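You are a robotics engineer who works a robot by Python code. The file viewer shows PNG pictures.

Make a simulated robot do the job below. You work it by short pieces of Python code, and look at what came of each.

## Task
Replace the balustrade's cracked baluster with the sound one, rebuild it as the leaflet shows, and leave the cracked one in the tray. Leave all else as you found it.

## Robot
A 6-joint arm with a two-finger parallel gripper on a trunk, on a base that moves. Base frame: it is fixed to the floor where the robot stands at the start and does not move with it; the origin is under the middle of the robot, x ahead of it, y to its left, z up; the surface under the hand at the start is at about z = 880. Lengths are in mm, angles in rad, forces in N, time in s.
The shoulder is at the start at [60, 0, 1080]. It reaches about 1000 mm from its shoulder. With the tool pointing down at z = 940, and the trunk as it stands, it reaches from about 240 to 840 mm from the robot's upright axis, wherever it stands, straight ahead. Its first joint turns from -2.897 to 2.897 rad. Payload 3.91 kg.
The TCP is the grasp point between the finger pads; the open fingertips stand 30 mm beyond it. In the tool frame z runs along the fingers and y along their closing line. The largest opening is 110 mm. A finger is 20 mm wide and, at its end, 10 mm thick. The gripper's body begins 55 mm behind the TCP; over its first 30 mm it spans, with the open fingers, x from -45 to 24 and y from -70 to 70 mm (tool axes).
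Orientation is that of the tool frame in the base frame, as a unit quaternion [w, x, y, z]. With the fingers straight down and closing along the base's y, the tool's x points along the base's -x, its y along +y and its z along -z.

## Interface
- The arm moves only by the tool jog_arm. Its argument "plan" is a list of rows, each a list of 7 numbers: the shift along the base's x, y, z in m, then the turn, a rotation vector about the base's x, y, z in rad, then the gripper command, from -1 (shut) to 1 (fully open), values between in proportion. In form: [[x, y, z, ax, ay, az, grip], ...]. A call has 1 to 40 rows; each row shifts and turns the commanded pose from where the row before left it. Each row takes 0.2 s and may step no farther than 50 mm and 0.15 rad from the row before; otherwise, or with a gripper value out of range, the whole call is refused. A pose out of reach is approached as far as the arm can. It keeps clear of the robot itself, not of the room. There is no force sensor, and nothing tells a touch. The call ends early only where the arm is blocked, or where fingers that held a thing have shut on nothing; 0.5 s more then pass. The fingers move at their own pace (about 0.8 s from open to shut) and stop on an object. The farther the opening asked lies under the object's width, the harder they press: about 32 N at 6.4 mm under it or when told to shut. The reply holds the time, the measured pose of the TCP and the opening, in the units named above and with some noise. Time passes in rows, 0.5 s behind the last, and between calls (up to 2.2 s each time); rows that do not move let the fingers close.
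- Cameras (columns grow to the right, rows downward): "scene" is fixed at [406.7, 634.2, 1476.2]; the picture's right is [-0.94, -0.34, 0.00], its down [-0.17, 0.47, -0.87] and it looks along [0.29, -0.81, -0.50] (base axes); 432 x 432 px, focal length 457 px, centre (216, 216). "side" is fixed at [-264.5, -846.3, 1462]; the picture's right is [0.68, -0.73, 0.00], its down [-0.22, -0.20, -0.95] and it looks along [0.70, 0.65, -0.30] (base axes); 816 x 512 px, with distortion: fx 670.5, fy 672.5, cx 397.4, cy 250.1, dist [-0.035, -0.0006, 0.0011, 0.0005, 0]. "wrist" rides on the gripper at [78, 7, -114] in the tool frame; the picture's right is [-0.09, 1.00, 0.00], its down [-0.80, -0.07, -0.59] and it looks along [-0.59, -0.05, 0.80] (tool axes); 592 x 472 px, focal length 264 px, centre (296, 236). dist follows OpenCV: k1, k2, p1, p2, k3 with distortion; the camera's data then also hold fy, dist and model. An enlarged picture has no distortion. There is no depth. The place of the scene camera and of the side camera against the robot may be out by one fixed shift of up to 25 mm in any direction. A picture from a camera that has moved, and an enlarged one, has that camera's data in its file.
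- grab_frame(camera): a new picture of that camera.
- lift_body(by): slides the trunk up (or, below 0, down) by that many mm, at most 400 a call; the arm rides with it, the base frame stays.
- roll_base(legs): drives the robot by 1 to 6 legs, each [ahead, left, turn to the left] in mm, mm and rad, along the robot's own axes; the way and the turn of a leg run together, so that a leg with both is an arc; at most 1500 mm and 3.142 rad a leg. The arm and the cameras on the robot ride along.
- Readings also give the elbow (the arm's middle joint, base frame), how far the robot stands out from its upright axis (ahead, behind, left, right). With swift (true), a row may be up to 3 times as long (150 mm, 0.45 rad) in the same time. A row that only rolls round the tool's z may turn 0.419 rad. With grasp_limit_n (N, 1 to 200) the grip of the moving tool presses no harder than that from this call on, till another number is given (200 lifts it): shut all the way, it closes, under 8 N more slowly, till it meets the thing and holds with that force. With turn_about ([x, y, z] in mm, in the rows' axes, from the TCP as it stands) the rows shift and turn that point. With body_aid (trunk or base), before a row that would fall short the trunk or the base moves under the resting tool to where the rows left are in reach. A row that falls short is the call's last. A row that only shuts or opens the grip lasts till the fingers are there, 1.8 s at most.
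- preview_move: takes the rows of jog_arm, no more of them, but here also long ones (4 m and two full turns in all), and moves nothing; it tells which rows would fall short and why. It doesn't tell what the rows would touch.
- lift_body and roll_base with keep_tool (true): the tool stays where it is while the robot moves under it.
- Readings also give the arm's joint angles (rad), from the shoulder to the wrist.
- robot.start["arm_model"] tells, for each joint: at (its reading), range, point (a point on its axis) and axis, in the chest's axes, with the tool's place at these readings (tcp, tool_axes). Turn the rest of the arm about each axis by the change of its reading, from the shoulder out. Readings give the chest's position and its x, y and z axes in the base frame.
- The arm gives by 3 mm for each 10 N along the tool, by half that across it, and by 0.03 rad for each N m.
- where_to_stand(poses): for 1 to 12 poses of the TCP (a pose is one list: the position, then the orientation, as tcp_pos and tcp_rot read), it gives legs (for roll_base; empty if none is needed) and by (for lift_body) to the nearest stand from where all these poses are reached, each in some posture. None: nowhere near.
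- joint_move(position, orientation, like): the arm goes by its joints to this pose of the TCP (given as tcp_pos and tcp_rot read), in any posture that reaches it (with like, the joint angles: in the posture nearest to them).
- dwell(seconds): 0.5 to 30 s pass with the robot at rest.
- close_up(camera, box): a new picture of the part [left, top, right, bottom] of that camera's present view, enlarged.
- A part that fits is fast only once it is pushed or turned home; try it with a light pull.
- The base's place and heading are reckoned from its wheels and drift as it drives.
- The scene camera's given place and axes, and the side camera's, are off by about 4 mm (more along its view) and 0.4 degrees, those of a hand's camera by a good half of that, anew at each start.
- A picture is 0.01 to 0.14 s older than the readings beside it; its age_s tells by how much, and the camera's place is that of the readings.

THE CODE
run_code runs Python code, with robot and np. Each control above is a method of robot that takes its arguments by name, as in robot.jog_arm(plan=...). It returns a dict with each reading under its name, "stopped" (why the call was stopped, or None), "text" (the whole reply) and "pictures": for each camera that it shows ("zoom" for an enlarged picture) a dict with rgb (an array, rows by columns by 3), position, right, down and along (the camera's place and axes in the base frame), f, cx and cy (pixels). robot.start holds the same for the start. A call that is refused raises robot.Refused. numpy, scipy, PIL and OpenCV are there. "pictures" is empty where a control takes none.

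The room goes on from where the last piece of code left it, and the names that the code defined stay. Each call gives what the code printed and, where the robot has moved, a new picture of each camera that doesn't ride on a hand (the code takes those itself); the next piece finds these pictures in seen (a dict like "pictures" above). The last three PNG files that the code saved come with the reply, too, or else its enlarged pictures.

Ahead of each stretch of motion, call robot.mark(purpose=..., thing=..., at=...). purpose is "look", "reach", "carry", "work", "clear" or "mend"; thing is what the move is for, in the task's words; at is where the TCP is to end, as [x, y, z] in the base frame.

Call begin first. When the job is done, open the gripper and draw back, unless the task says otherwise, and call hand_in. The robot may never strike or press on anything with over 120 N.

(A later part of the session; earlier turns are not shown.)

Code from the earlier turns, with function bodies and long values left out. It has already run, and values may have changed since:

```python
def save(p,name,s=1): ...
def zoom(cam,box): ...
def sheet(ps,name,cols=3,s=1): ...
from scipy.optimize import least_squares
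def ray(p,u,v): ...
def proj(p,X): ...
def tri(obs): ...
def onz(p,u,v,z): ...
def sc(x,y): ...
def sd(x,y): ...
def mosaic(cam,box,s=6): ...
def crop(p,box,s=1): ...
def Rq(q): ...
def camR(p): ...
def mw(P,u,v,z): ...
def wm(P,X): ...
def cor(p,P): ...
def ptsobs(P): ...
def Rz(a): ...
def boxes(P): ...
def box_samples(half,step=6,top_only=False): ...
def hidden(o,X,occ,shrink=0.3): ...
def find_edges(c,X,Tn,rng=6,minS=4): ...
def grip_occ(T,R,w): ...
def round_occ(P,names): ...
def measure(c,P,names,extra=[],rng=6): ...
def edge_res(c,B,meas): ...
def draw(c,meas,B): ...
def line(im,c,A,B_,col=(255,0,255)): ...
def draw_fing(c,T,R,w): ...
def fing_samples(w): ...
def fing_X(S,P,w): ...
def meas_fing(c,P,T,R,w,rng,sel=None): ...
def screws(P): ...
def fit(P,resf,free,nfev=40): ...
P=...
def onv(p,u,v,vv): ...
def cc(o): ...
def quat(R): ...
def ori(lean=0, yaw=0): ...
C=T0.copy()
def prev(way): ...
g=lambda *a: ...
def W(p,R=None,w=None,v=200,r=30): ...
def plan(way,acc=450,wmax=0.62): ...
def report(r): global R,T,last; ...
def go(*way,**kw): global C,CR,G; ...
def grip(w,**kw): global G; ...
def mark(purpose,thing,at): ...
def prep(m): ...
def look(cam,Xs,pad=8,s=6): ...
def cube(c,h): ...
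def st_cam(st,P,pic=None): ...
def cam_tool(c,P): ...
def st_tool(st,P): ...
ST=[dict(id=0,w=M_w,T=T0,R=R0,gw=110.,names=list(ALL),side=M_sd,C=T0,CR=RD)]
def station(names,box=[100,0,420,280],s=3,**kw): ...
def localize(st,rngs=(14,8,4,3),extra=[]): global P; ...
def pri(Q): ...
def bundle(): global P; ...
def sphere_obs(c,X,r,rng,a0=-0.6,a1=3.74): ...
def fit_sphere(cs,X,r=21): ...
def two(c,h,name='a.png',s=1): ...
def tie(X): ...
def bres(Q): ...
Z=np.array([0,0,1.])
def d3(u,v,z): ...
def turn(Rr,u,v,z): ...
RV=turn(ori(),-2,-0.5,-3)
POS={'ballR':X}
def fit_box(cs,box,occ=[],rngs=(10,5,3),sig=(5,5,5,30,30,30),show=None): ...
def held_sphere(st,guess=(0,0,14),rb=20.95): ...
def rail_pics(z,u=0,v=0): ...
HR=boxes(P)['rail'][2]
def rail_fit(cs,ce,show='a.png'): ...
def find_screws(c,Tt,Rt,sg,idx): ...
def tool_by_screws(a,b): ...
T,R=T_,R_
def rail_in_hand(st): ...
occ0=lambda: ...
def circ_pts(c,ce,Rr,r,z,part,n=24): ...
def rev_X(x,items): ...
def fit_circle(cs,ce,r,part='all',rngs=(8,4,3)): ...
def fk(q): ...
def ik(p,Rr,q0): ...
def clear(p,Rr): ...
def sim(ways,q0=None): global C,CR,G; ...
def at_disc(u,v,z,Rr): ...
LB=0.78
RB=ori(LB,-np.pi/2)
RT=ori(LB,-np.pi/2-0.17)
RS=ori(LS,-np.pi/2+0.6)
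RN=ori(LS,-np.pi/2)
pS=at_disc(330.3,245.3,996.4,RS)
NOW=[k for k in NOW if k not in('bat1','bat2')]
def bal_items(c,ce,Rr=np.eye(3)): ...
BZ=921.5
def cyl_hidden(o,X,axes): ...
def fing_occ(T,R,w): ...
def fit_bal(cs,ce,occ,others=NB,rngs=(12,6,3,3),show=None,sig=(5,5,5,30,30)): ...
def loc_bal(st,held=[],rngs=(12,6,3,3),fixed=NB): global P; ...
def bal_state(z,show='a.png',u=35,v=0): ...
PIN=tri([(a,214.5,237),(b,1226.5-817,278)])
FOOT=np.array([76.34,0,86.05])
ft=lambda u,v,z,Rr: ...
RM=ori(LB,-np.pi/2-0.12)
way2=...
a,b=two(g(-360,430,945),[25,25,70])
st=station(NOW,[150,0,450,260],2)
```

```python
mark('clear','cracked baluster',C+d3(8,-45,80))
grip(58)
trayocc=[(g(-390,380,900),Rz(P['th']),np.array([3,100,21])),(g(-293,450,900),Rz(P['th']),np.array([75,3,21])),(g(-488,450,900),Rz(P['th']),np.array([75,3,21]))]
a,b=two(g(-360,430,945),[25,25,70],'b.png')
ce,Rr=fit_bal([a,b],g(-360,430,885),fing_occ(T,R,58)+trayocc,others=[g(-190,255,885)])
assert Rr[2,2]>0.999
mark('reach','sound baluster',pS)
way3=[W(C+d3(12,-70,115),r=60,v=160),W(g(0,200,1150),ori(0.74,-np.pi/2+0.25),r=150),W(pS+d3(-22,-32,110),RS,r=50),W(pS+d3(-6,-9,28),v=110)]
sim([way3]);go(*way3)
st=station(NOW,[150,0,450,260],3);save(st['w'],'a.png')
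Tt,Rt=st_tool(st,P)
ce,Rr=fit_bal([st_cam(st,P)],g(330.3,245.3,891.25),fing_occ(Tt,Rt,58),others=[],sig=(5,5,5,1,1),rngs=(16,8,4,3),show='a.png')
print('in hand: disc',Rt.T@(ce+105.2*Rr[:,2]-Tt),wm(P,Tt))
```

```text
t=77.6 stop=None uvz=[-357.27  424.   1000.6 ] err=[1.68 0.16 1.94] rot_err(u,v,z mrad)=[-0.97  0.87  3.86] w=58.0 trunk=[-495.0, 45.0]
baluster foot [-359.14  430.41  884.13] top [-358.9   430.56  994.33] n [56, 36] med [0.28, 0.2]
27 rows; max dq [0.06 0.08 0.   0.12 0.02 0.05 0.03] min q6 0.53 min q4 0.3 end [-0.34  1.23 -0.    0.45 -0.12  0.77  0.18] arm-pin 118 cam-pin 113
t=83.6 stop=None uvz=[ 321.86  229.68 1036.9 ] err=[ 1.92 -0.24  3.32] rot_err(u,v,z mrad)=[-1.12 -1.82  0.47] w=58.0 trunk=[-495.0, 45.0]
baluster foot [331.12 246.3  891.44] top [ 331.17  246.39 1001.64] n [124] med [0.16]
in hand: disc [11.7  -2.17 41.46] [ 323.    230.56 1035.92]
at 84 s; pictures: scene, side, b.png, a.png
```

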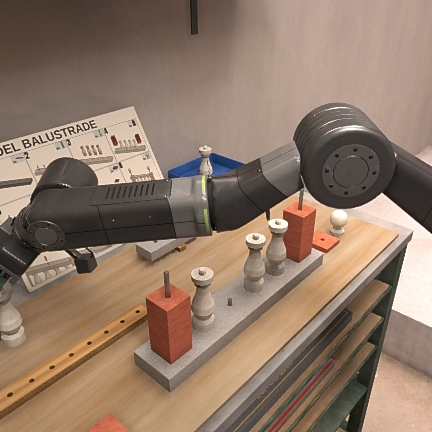

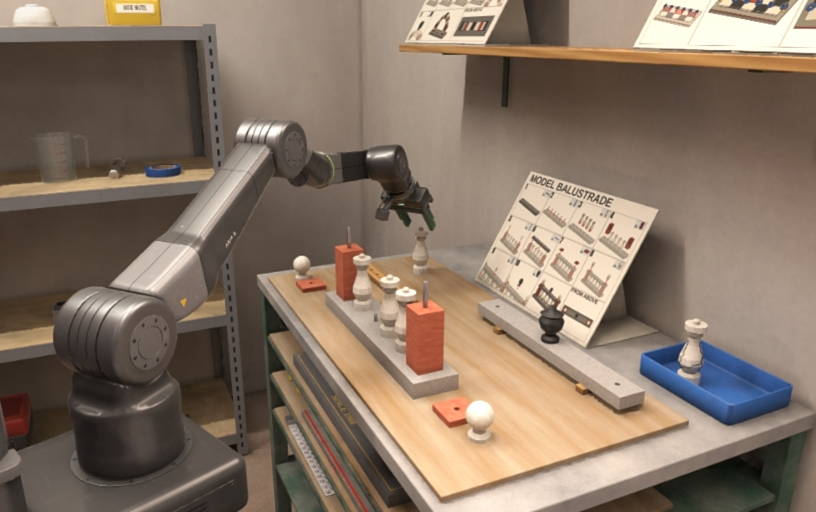

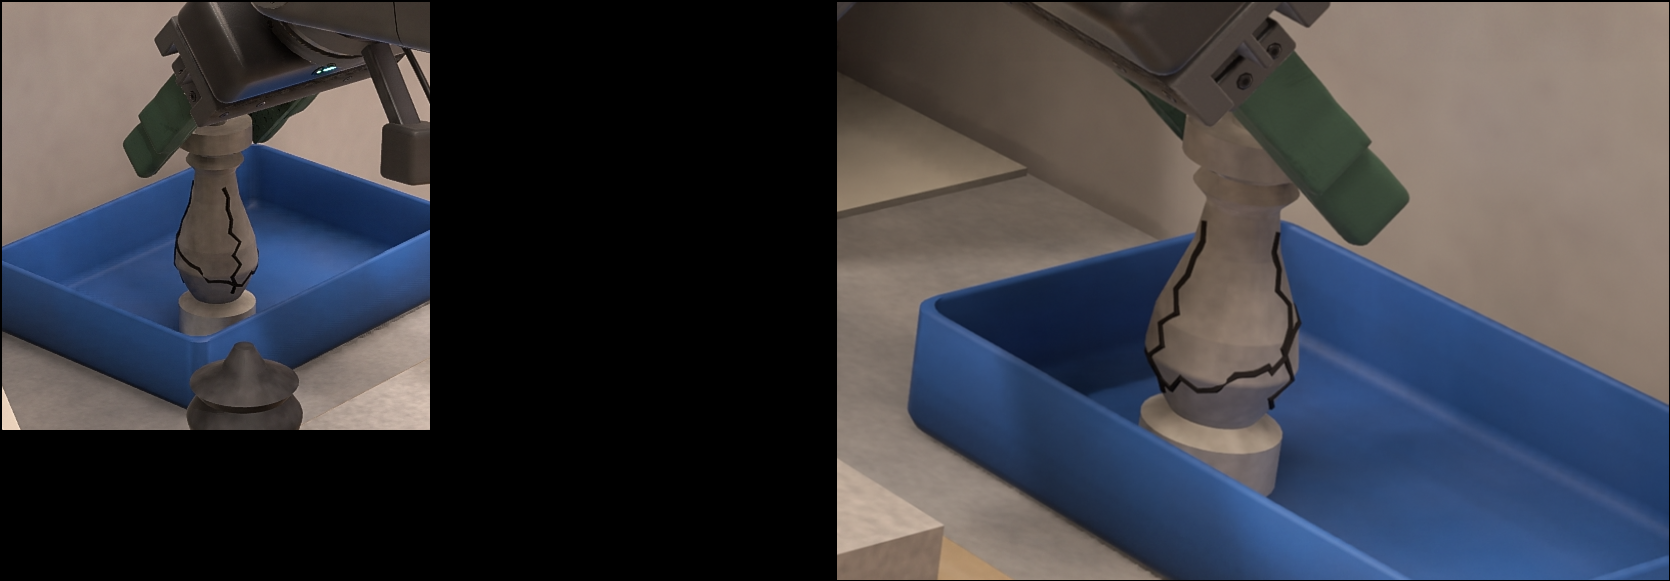

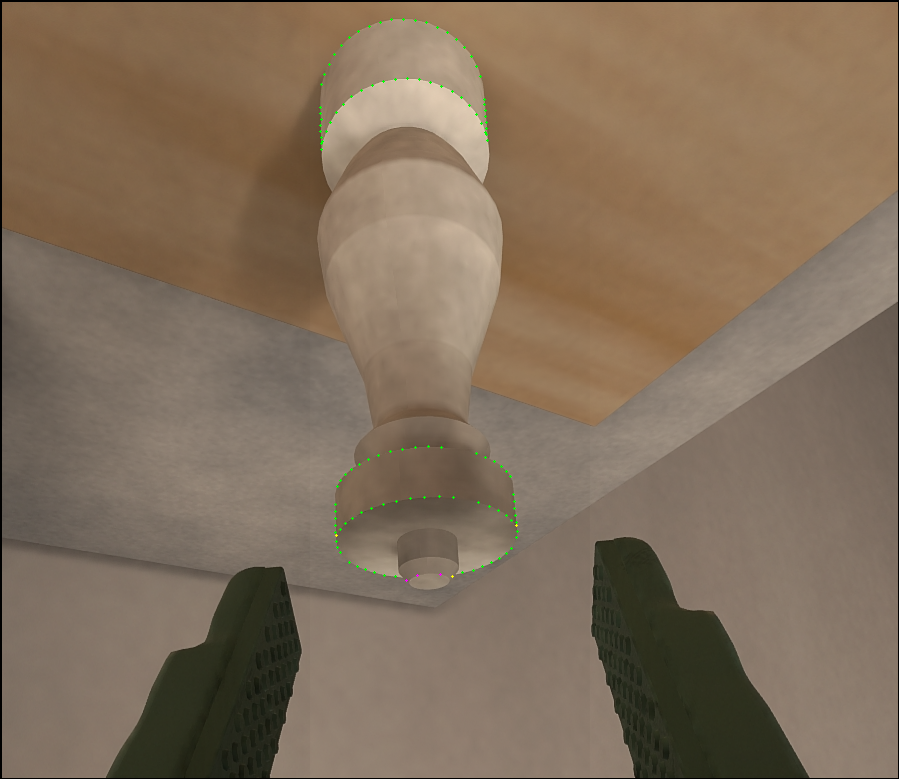

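```python
go(W(C+Rt@np.array([11.7,-1.6,29.46]),w=50,v=60))
st=station(NOW,[150,0,450,260],3);Tt,Rt=st_tool(st,P)
ce,Rr=fit_bal([st_cam(st,P)],g(330.3,245.3,891.25),fing_occ(Tt,Rt,50),others=[],sig=(5,5,5,1,1),rngs=(16,8,4,3),show='a.png')
print('in hand: disc',Rt.T@(ce+105.2*Rr[:,2]-Tt),wm(P,Tt))
```

```text
t=85.6 stop=None uvz=[ 325.68  239.25 1005.3 ] err=[1.46 0.19 1.81] rot_err(u,v,z mrad)=[ 2.03 -1.39  1.02] w=51.2 trunk=[-495.0, 45.0]
baluster foot [329.39 245.58 891.98] top [ 329.28  245.6  1002.18] n [126] med [0.2]
in hand: disc [-0.48 -0.32 11.49] [ 325.16  239.04 1005.68]
at 86 s; pictures: scene, side, a.png
```

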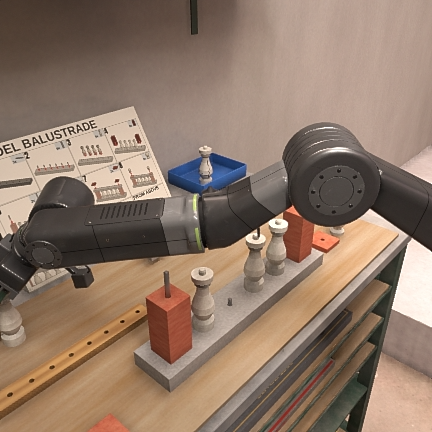

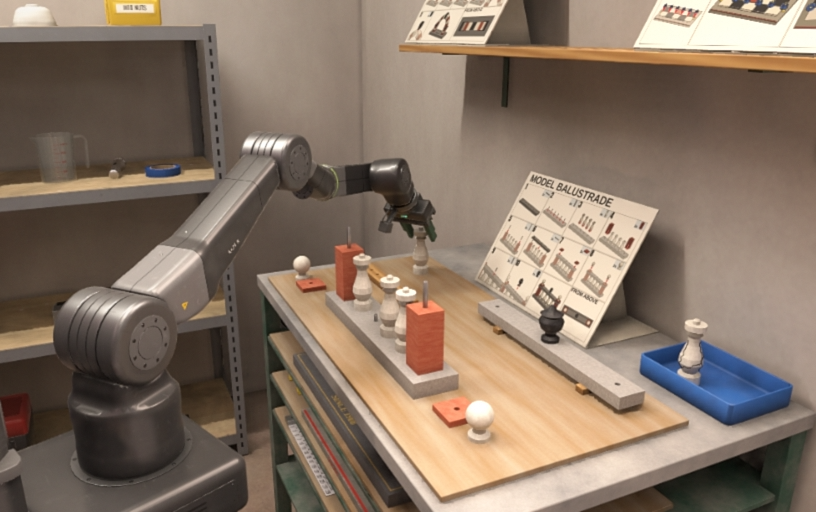

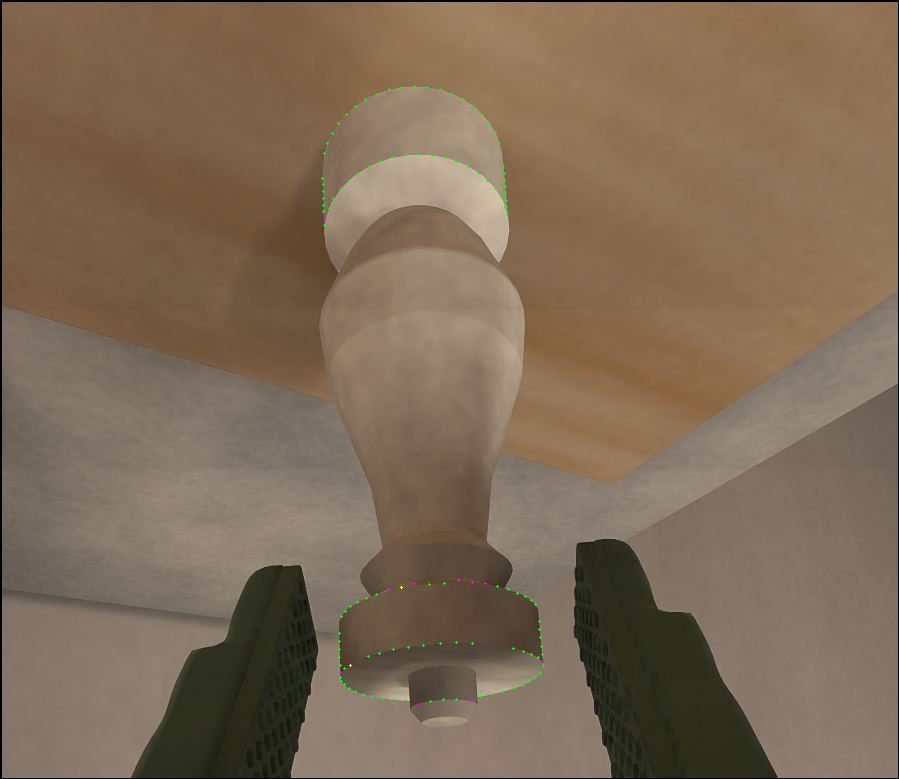

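```python
grip(0)
assert 33<last['grip_width']<37
st=station(NOW,[150,0,450,260],3);Tt,Rt=st_tool(st,P)
ce,Rr=fit_bal([st_cam(st,P)],g(330.3,245.3,891.25),fing_occ(Tt,Rt,35.4),others=[],sig=(5,5,5,3,3),rngs=(16,8,4,3))
FOOT=Rt.T@(ce-Tt);print(FOOT)
ft=lambda u,v,z,Rr:g(u,v,z)-Rr@FOOT
mark('carry','sound baluster',ft(35,0,BZ,RN))
way4=[W(C+12*Z,v=60,r=10),W(ft(318,230,1018,RS),r=70),W(ft(35,95,1018,RN),RN,r=55),W(ft(34.5,0,975,RN),r=22,v=120),W(ft(34.5,0,945,RN),v=60)]
sim([way4]);go(*way4)
ce,Rr,st=bal_state(946,show=None)
a,b=two(g(35,0,945),[25,25,35])
```

```text
t=86.8 stop=None uvz=[ 324.31  237.22 1004.3 ] err=[ 0.08 -1.84  0.81] rot_err(u,v,z mrad)=[ 1.14 -3.04  0.34] w=35.0 trunk=[-495.0, 45.0]
baluster foot [330.26 244.78 892.77] top [ 329.82  245.32 1002.97] n [108] med [0.21]
[66.48  0.75 92.66]
19 rows; max dq [0.02 0.1  0.   0.2  0.1  0.08 0.16] min q6 0.42 min q4 0.39 end [-0.26  0.5  -0.    1.93 -1.29  0.42  1.8 ] arm-pin 101 cam-pin 100
t=90.9 stop=None uvz=[  34.72  -10.37 1061.5 ] err=[ 0.96 -1.51  2.8 ] rot_err(u,v,z mrad)=[-0.17 -6.27  2.15] w=35.0 trunk=[-495.0, 45.0]
st 19 n 365 med 0.13 delta [-0.76  0.33 -0.28  0.32 -0.58  1.48] tool uvz [  34.53   -9.71 1061.34] minus cmd [ 0.78 -0.86  2.64] rot [-0.48 -5.03  1.65]
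flex (true - reading) [-0.19  0.66 -0.16]
baluster foot [ 34.7   -0.82 947.7 ] top [  34.57   -1.14 1057.9 ] n [60, 57, 103] med [0.08, 0.81, 0.2]
in hand: foot [66.45  0.73 92.6 ] top [-4.33  0.04  8.15]
at 91 s; pictures: scene, side, a.png
```

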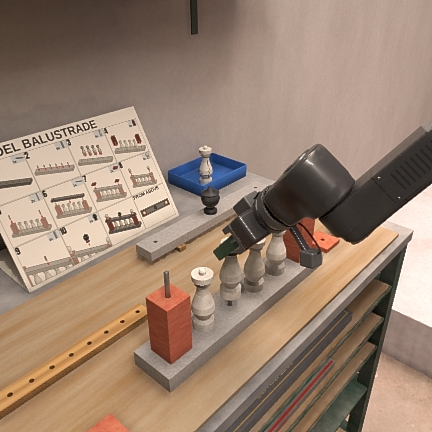

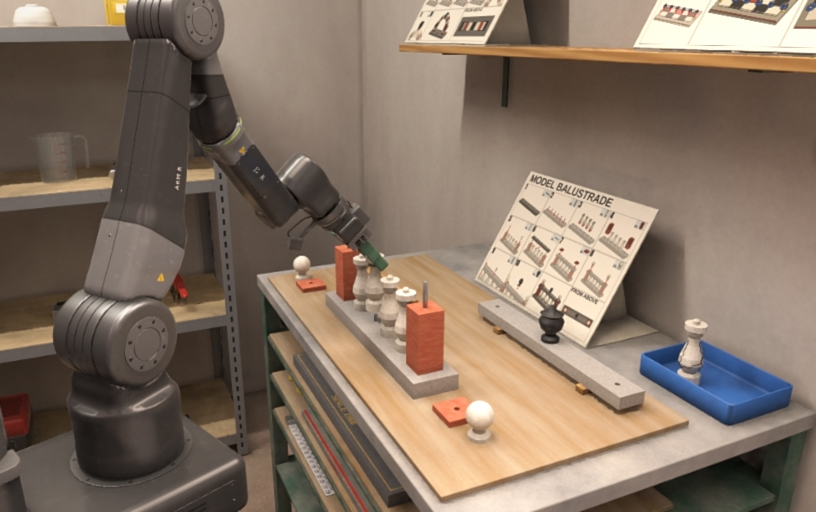

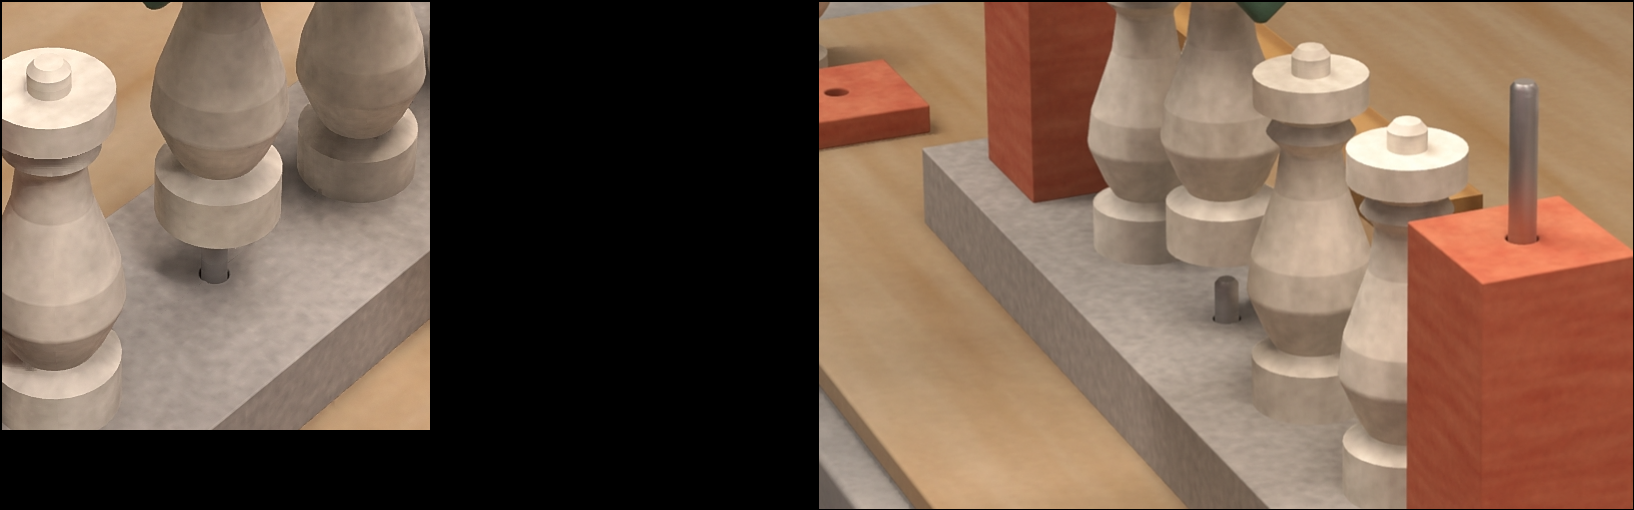

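```python
go(W(C+d3(0.2,0.5,-8),v=30,r=0),W(C+d3(0.2,0.5,-18),v=20))
ce,Rr,st=bal_state(929,show=None)
a,b=two(g(35,0,945),[25,25,35])
```

```text
t=92.3 stop=None uvz=[  33.98   -7.15 1043.1 ] err=[0.03 1.21 2.4 ] rot_err(u,v,z mrad)=[-0.04 -5.6   0.31] w=35.0 trunk=[-495.0, 45.0]
st 20 n 380 med 0.13 delta [-1.22 -0.05 -1.31  1.01 -0.69  0.34] tool uvz [  34.89   -8.06 1042.84] minus cmd [0.94 0.3  2.15] rot [ 0.02 -4.88  2.28]
flex (true - reading) [ 0.91 -0.91 -0.26]
baluster foot [ 35.09   0.8  929.16] top [  34.95    0.51 1039.36] n [61, 54, 105] med [0.21, 0.32, 0.18]
in hand: foot [66.46  0.74 92.66] top [-4.3   0.05  8.18]
at 92 s; pictures: scene, side, a.png
```

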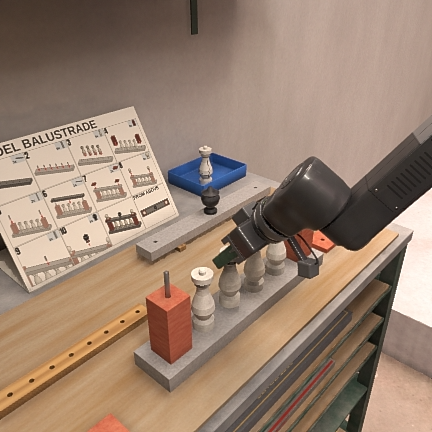

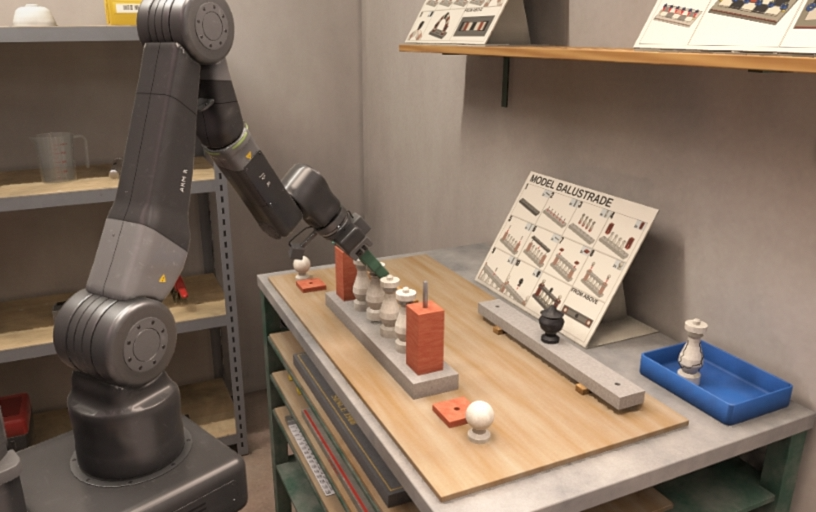

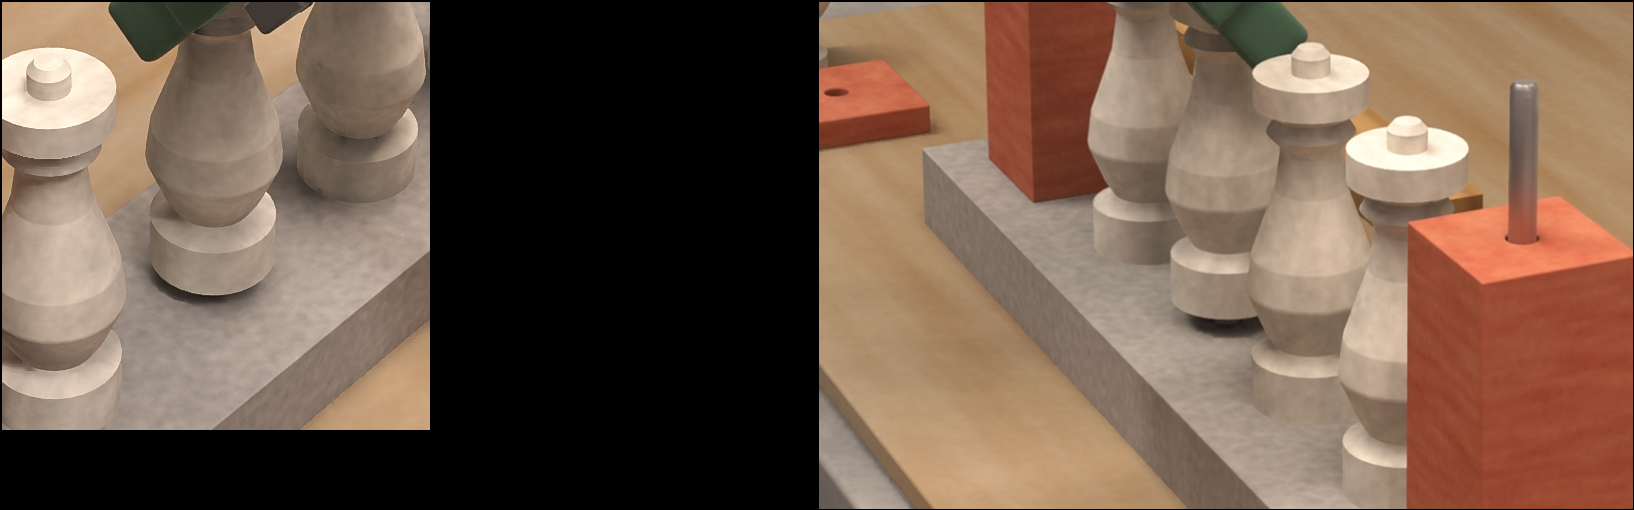

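```python
mark('work','sound baluster',C-10.5*Z)
go(W(C+d3(0,-0.4,-10.5),v=15))
ce,Rr,st=bal_state(BZ,show=None)
a,b=two(g(35,0,945),[25,25,35])
```

```text
t=93.5 stop=None uvz=[  34.54   -9.21 1035.2 ] err=[ 0.59 -0.46  5.  ] rot_err(u,v,z mrad)=[-8.4  -2.04  0.78] w=35.0 trunk=[-495.0, 45.0]
st 21 n 380 med 0.15 delta [-0.7  -0.15 -1.    0.97  1.85 -0.62] tool uvz [  34.25   -9.16 1035.27] minus cmd [ 0.3  -0.41  5.07] rot [-6.11 -2.63  1.66]
flex (true - reading) [-0.29  0.05  0.07]
baluster foot [ 34.7    0.23 921.65] top [  34.26   -0.57 1031.85] n [50, 56, 104] med [0.16, 0.19, 0.15]
in hand: foot [66.58  0.74 92.54] top [-4.31  0.    8.17]
at 93 s; pictures: scene, side, a.png
```

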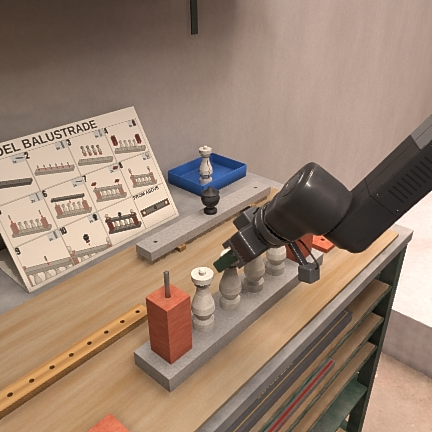

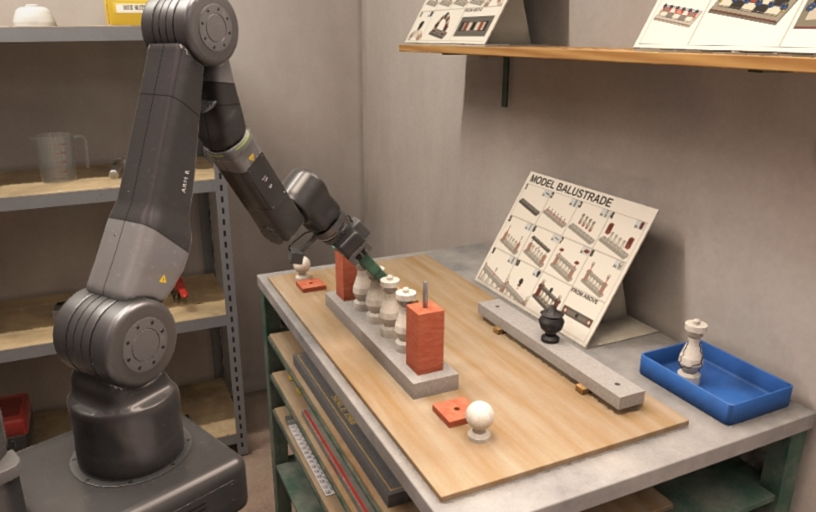

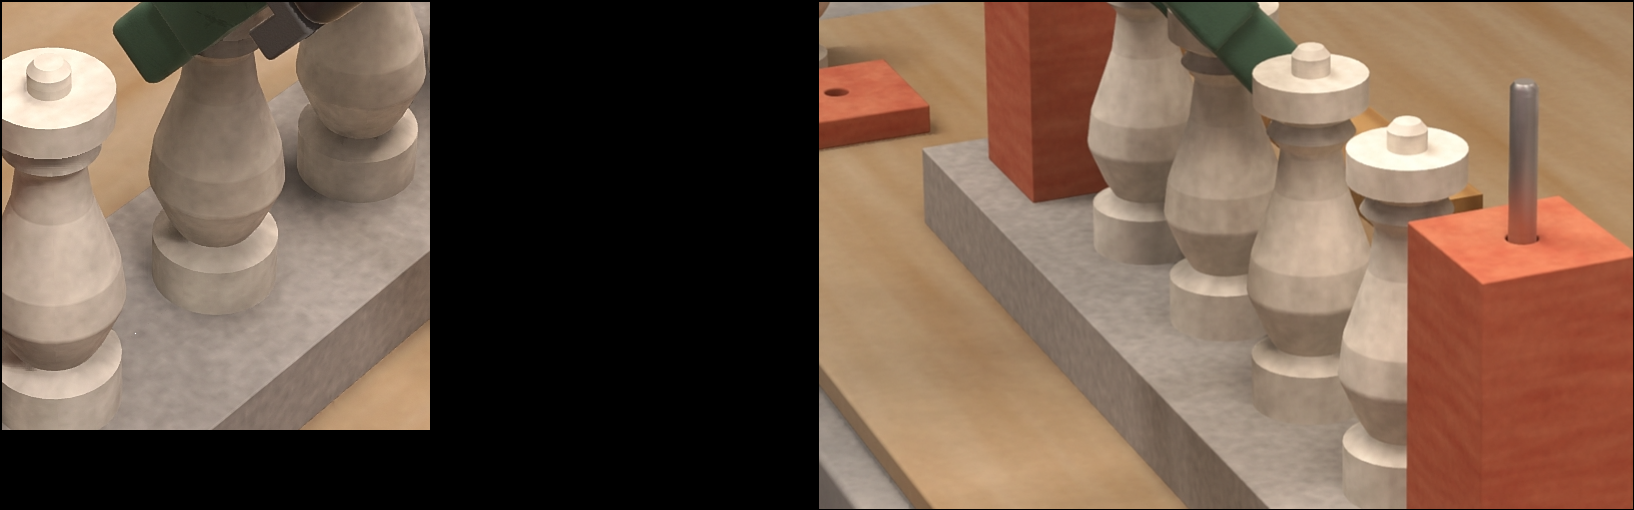

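```python
go(W(C+5.3*Z,v=12))
ce,Rr,st=bal_state(BZ,show=None)
a,b=two(g(35,0,945),[25,25,35])
ST[9]['names']=['plinth','bat1','bat2','board'];localize(ST[9],extra=[(g(0,0,1050),Rz(P['th']),HR+1)])
```

```text
t=94.4 stop=None uvz=[  33.71   -8.87 1037.1 ] err=[-0.24 -0.12  1.6 ] rot_err(u,v,z mrad)=[ 0.19 -4.43  2.82] w=35.0 trunk=[-495.0, 45.0]
st 22 n 374 med 0.14 delta [-0.26 -0.17 -0.26 -0.26 -0.35  0.65] tool uvz [  33.53   -9.24 1036.88] minus cmd [-0.43 -0.49  1.39] rot [ 0.78 -4.39  1.31]
flex (true - reading) [-0.18 -0.37 -0.22]
baluster foot [ 33.76  -0.65 923.18] top [  33.5    -0.68 1033.38] n [54, 59, 105] med [0.12, 0.17, 0.16]
in hand: foot [66.61  0.72 92.56] top [-4.29 -0.02  8.2 ]
st 9 n 59 med 0.26 delta [-0.41  0.92 -4.25 -0.51  2.56  1.19] tool uvz [   0.6    -0.34 1077.3 ] minus cmd [ 0.6   0.26 -2.4 ] rot [ 9.3  -2.22 -2.57]
at 94 s; pictures: scene, side, a.png
```

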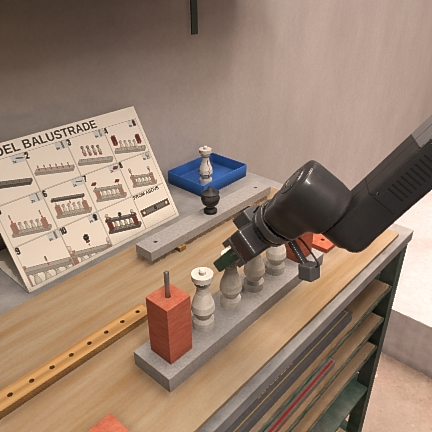

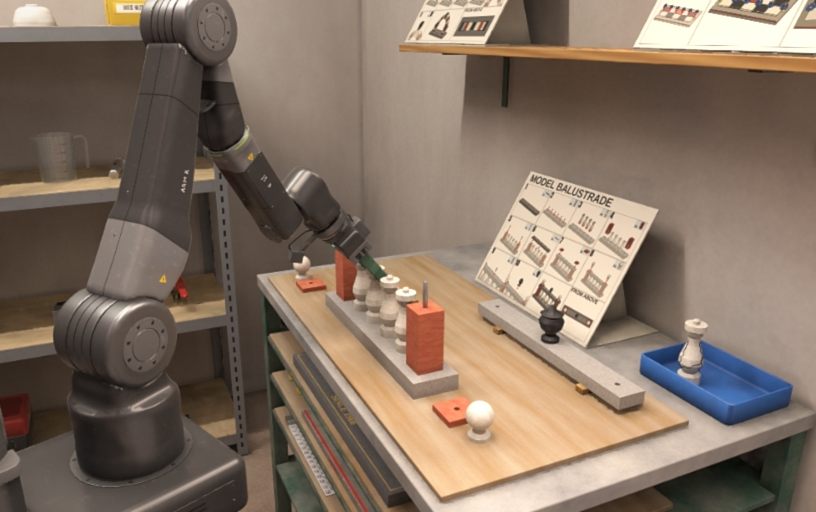

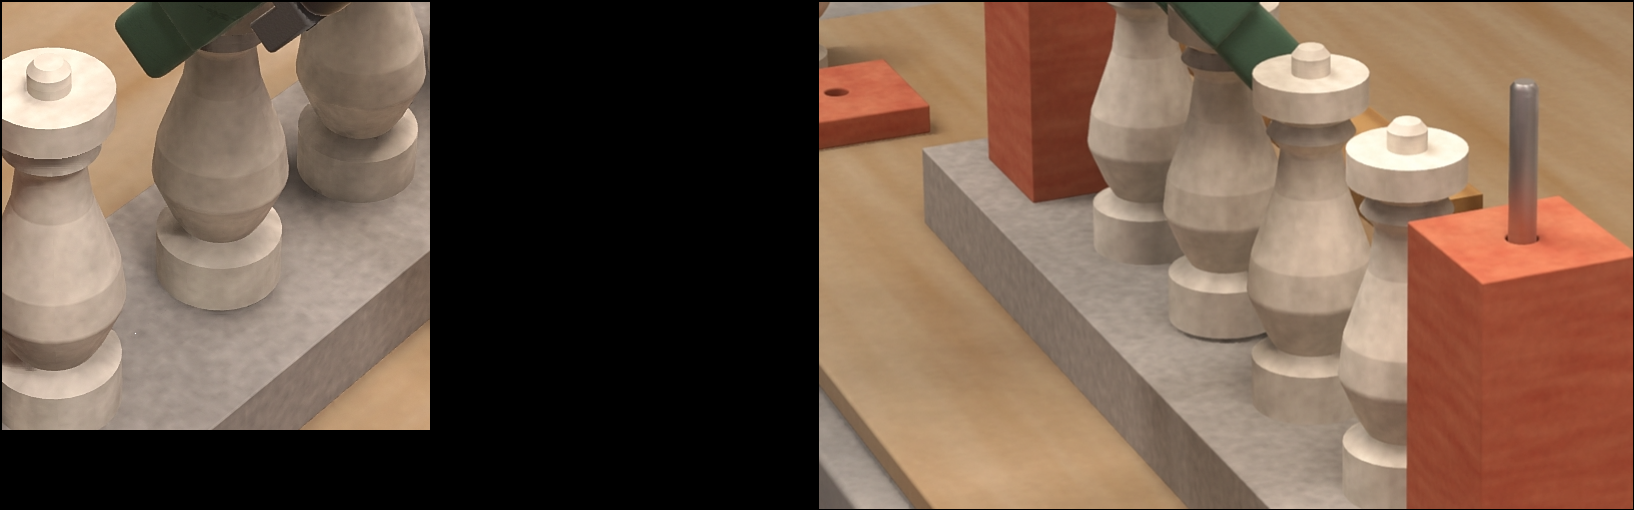

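```python
C0=C.copy()
mark('work','sound baluster',C0+d3(0.5,1.3,-8.5))
go(W(C0+15*Z,v=40))
go(W(C0+d3(0,-0.1,-2.4),v=20,r=0),W(C0+d3(0.6,1.4,-8.5),v=12))
ce,Rr,st=bal_state(BZ,show=None)
a,b=two(g(35,0,945),[25,25,35])
```

```text
t=95.4 stop=None uvz=[  33.89   -8.95 1053.3 ] err=[-0.06 -0.19  2.8 ] rot_err(u,v,z mrad)=[-0.04 -5.6   0.31] w=35.0 trunk=[-495.0, 45.0]
t=97.1 stop=None uvz=[  33.69   -8.65 1034.9 ] err=[-0.86 -1.3   7.9 ] rot_err(u,v,z mrad)=[-6.74 -6.89  1.51] w=35.0 trunk=[-495.0, 45.0]
st 23 n 377 med 0.16 delta [-1.39  0.16 -0.43  0.5  -0.6  -0.48] tool uvz [  34.37   -8.96 1035.18] minus cmd [-0.18 -1.61  8.19] rot [-4.88 -5.67  1.8 ]
flex (true - reading) [ 0.68 -0.31  0.28]
baluster foot [ 34.46   0.03 921.58] top [  34.37   -0.4  1031.77] n [56, 56, 102] med [0.19, 0.16, 0.15]
in hand: foot [66.76  0.72 92.36] top [-4.31  0.    8.14]
at 97 s; pictures: scene, side, a.png
```

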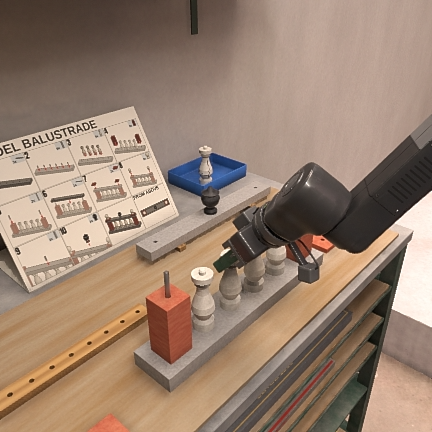

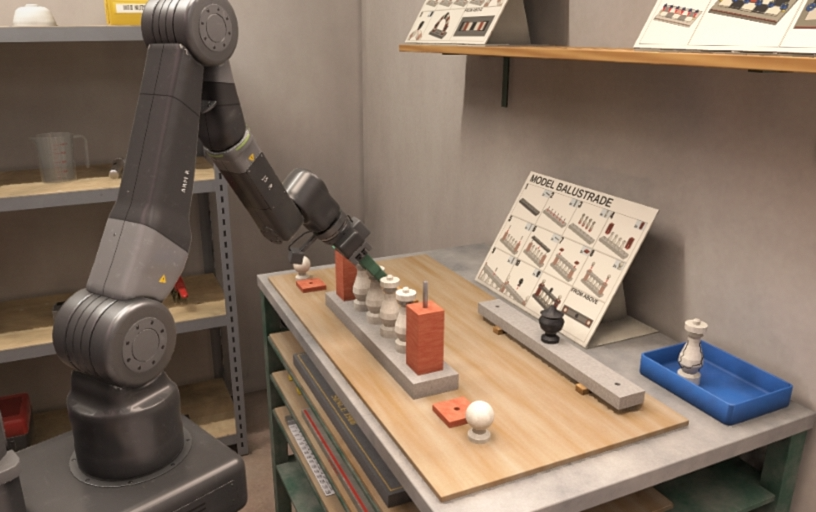

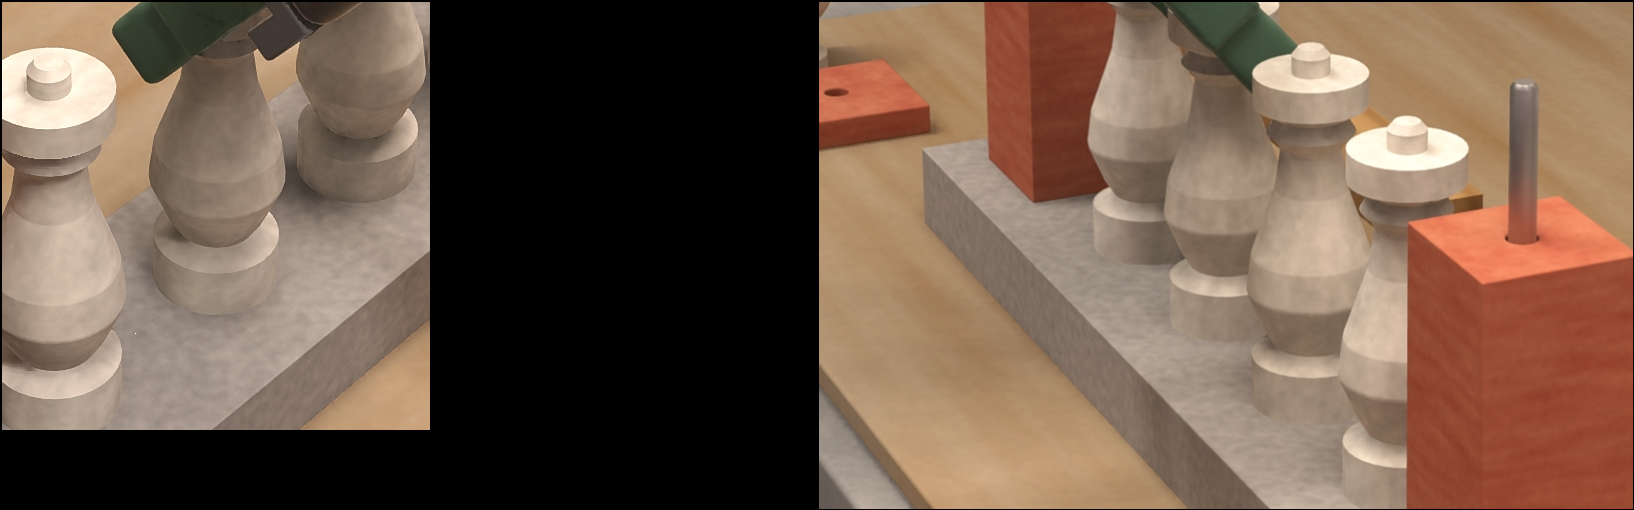

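```python
go(W(C0+d3(0.9,0.6,-1.1),v=15))
ce,Rr,st=bal_state(BZ,show=None)
a,b=two(g(35,0,945),[25,25,35])
```

```text
t=98.0 stop=None uvz=[  35.29   -8.44 1037.8 ] err=[ 0.44 -0.29  3.4 ] rot_err(u,v,z mrad)=[-0.04 -5.6   0.31] w=35.0 trunk=[-495.0, 45.0]
st 24 n 375 med 0.14 delta [-0.06  0.79 -2.02 -0.03  0.76 -0.04] tool uvz [  35.81   -8.21 1036.75] minus cmd [ 0.96 -0.05  2.35] rot [ 0.68 -4.6   1.8 ]
flex (true - reading) [ 0.52  0.23 -1.05]
baluster foot [ 36.01  -0.06 923.11] top [  35.82    0.35 1033.31] n [58, 57, 106] med [0.17, 0.34, 0.17]
in hand: foot [66.91  0.7  92.21] top [-4.33  0.01  8.14]
at 98 s; pictures: scene, side, a.png
```

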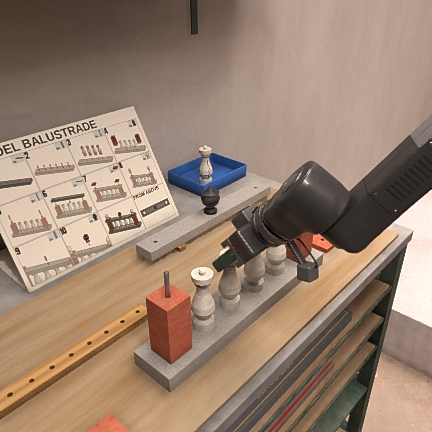

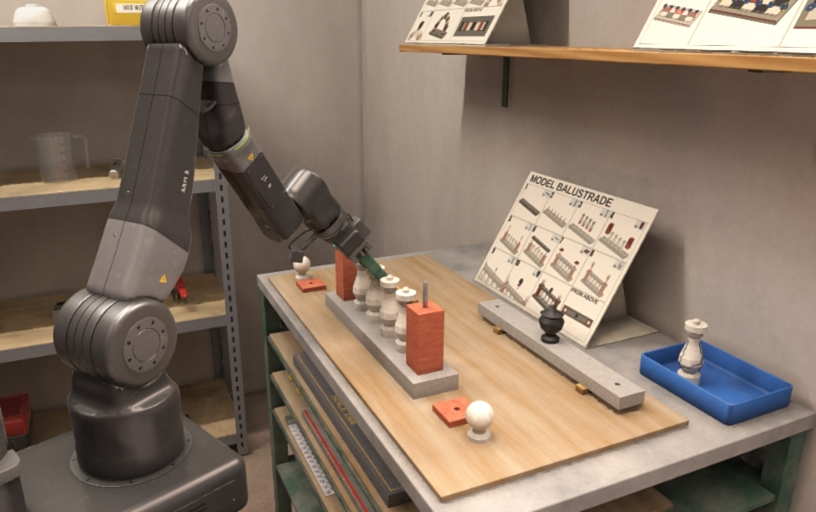

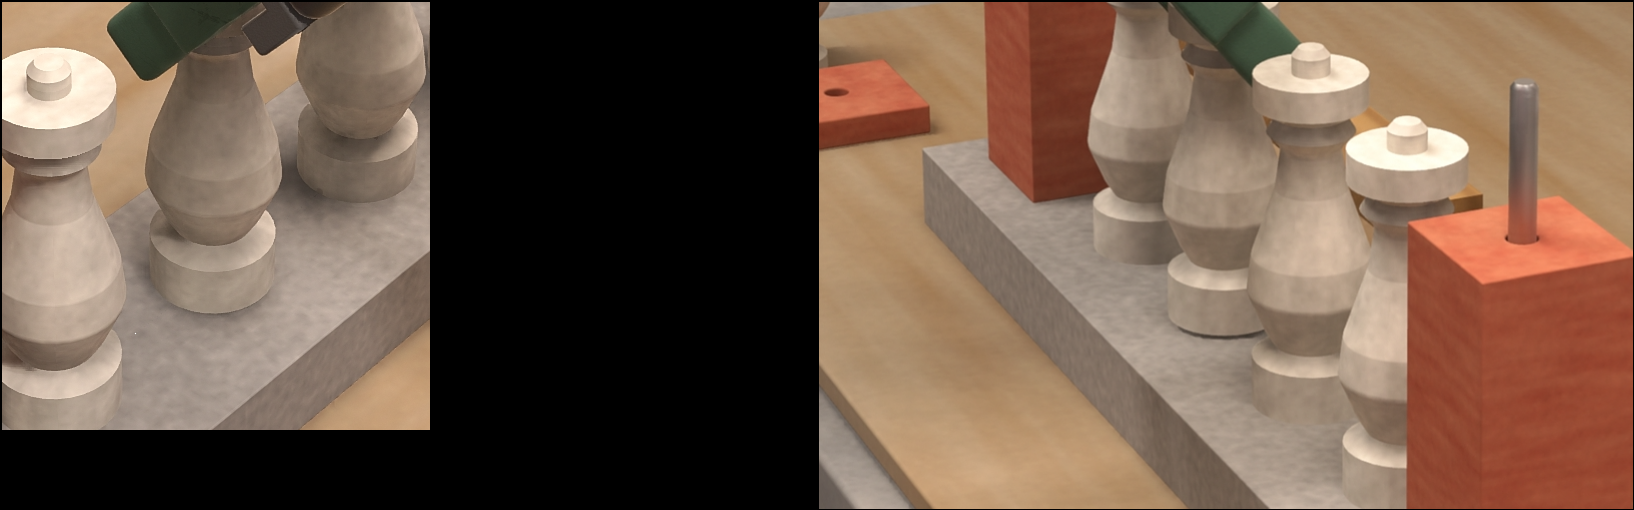

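```python
go(W(C+d3(-0.7,0.1,-3.6),v=8))
ce,Rr,st=bal_state(BZ,show=None)
a,b=two(g(35,0,945),[25,25,35])
```

```text
t=98.8 stop=None uvz=[  34.78   -9.42 1036.3 ] err=[ 0.63 -1.37  5.5 ] rot_err(u,v,z mrad)=[-4.9  -7.26  1.38] w=35.0 trunk=[-495.0, 45.0]
st 25 n 379 med 0.15 delta [-0.73 -0.01 -1.41  0.16  2.26 -0.09] tool uvz [  35.09   -8.96 1035.17] minus cmd [ 0.94 -0.9   4.38] rot [-2.36 -6.37  1.97]
flex (true - reading) [ 0.31  0.46 -1.13]
baluster foot [ 35.07  -0.51 921.55] top [  35.1    -0.41 1031.75] n [57, 53, 104] med [0.16, 0.21, 0.16]
in hand: foot [66.95  0.69 92.19] top [-4.31  0.01  8.13]
at 99 s; pictures: scene, side, a.png
```

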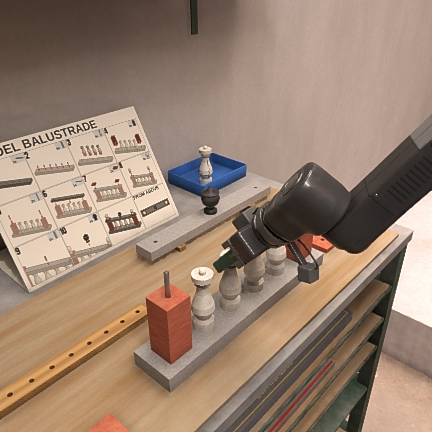

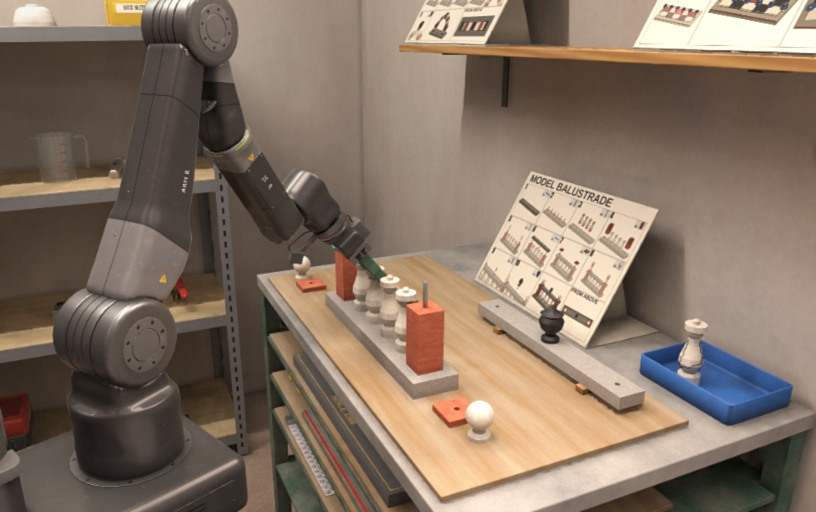

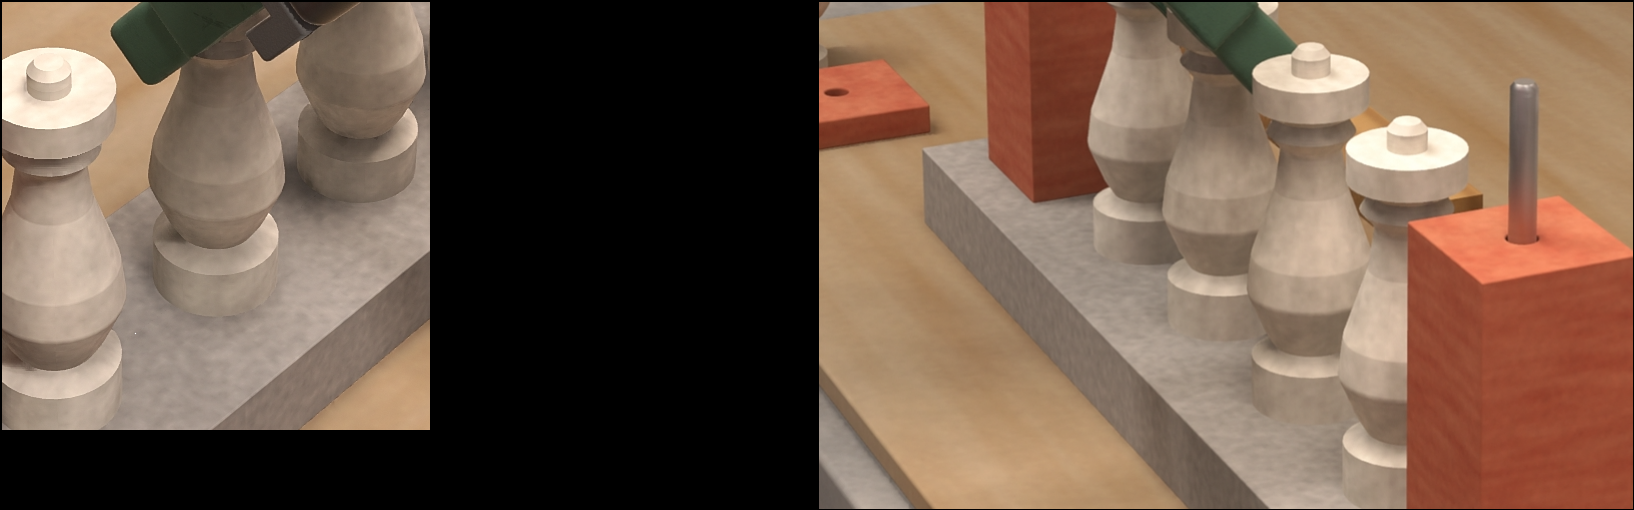

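```python
mark('clear','sound baluster',C+85*Z)
grip(52)
NOW.append('bal1')
mark('reach','rail',g(-189.7,255.2,941.7))
way=[W(C+30*Z,v=100,r=0),W(C+92*Z,r=45,v=150),W(g(-170,230,1125),RV,72,r=50),W(g(-189.7,255.2,1045),r=15,v=150),W(g(-189.7,255.2,960),r=0,v=130),W(g(-189.7,255.2,941.7),v=40)]
sim([way]);go(*way)
cs=rail_pics(920,-190,255)
bx=fit_box(cs,POS['rail'],grip_occ(T,R,72)+occ0(),rngs=(6,3))
st=station(NOW,[200,0,400,280],3);rail_in_hand(st)
a,b=two(g(-190,255,965),[30,45,55],'b.png');tool_by_screws(a,b)
cb=cube(g(0,0,1030),[205,25,55])
A3=cor(look('scene',cb,2),P);B3=cor(look('side',cb,2),P)
for u in(105,35,-35,-105): print(fit_circle([A3,B3],g(u,0,1031.7),18))
def fit_pin(cs,u,z0=1040,z1=1073):
    x=np.r_[0,0,0,0,4.];zs=np.linspace(z0,z1,24);t=(zs-1032)/46
    def f(x,c):
        ax=np.array([g(u+x[0]+(x[2]-x[0])*k,x[1]+(x[3]-x[1])*k,z) for k,z in zip(t,zs)]);n=np.cross(ax[0]-c['position'],Z);n/=np.linalg.norm(n)
        return np.r_[ax+n*x[4],ax-n*x[4]]
    for rng in(8,4,3):
        O=[(c,*find_edges(c,f(x,c),np.tile(Z,(48,1)),rng,4)) for c in cs]
        x=least_squares(lambda x:np.concatenate([((proj(c,f(x,c))-m)*n).sum(1)[ok]/0.4 for c,m,n,ok in O]+[x[:4]/3]),x,loss='soft_l1').x
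    print('pin',u,'foot du,dv',x[:2],'top du,dv',x[2:4],'r',round(x[4],2));return x
for u in(180,-180):fit_pin([A3,B3],u)
sheet([A3,B3],'a.png',2,0.8)
```

```text
t=99.4 stop=None uvz=[  33.58   -8.39 1032.4 ] err=[-0.57 -0.33  1.6 ] rot_err(u,v,z mrad)=[ 2.89 -0.44  2.19] w=52.3 trunk=[-495.0, 45.0]
27 rows; max dq [0.06 0.07 0.   0.12 0.21 0.11 0.35] min q6 0.39 min q4 0.47 end [ 0.29  1.22 -0.    0.57 -0.    1.35 -1.46] arm-pin 124 cam-pin 134
t=105.8 stop=None uvz=[-188.31  256.91  945.4 ] err=[1.39 1.71 3.7 ] rot_err(u,v,z mrad)=[ 3.11 -1.15 -3.97] w=72.2 trunk=[-495.0, 45.0]
box uvz [-189.89  255.32  914.28] bottom 903.28 rot(u,v,z) [-0.73  0.06 -0.66] n [163, 164] med 0.12
rail in hand: y, top z, yaw, pitch [ 1.13 19.88 -6.14  1.56]
tool by screws [-188.82  257.15  944.96] [ 16.5   15.8   -0.28   0.7  -11.93 -17.4    1.14  -0.16   0.81   0.01   0.33  -0.  ]
[ 104.96   -0.02 1031.71   18.02    0.06]
[  35.09   -0.49 1031.72   18.01    0.05]
[ -35.11   -0.01 1031.72   17.99    0.07]
[-105.17   -0.02 1031.74   18.02    0.07]
pin 180 foot du,dv [-0.06  0.09] top du,dv [-0.48  0.64] r 3.9
pin -180 foot du,dv [-0.15  0.1 ] top du,dv [-0.2   0.12] r 3.94
at 106 s; pictures: scene, side, b.png, a.png
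```

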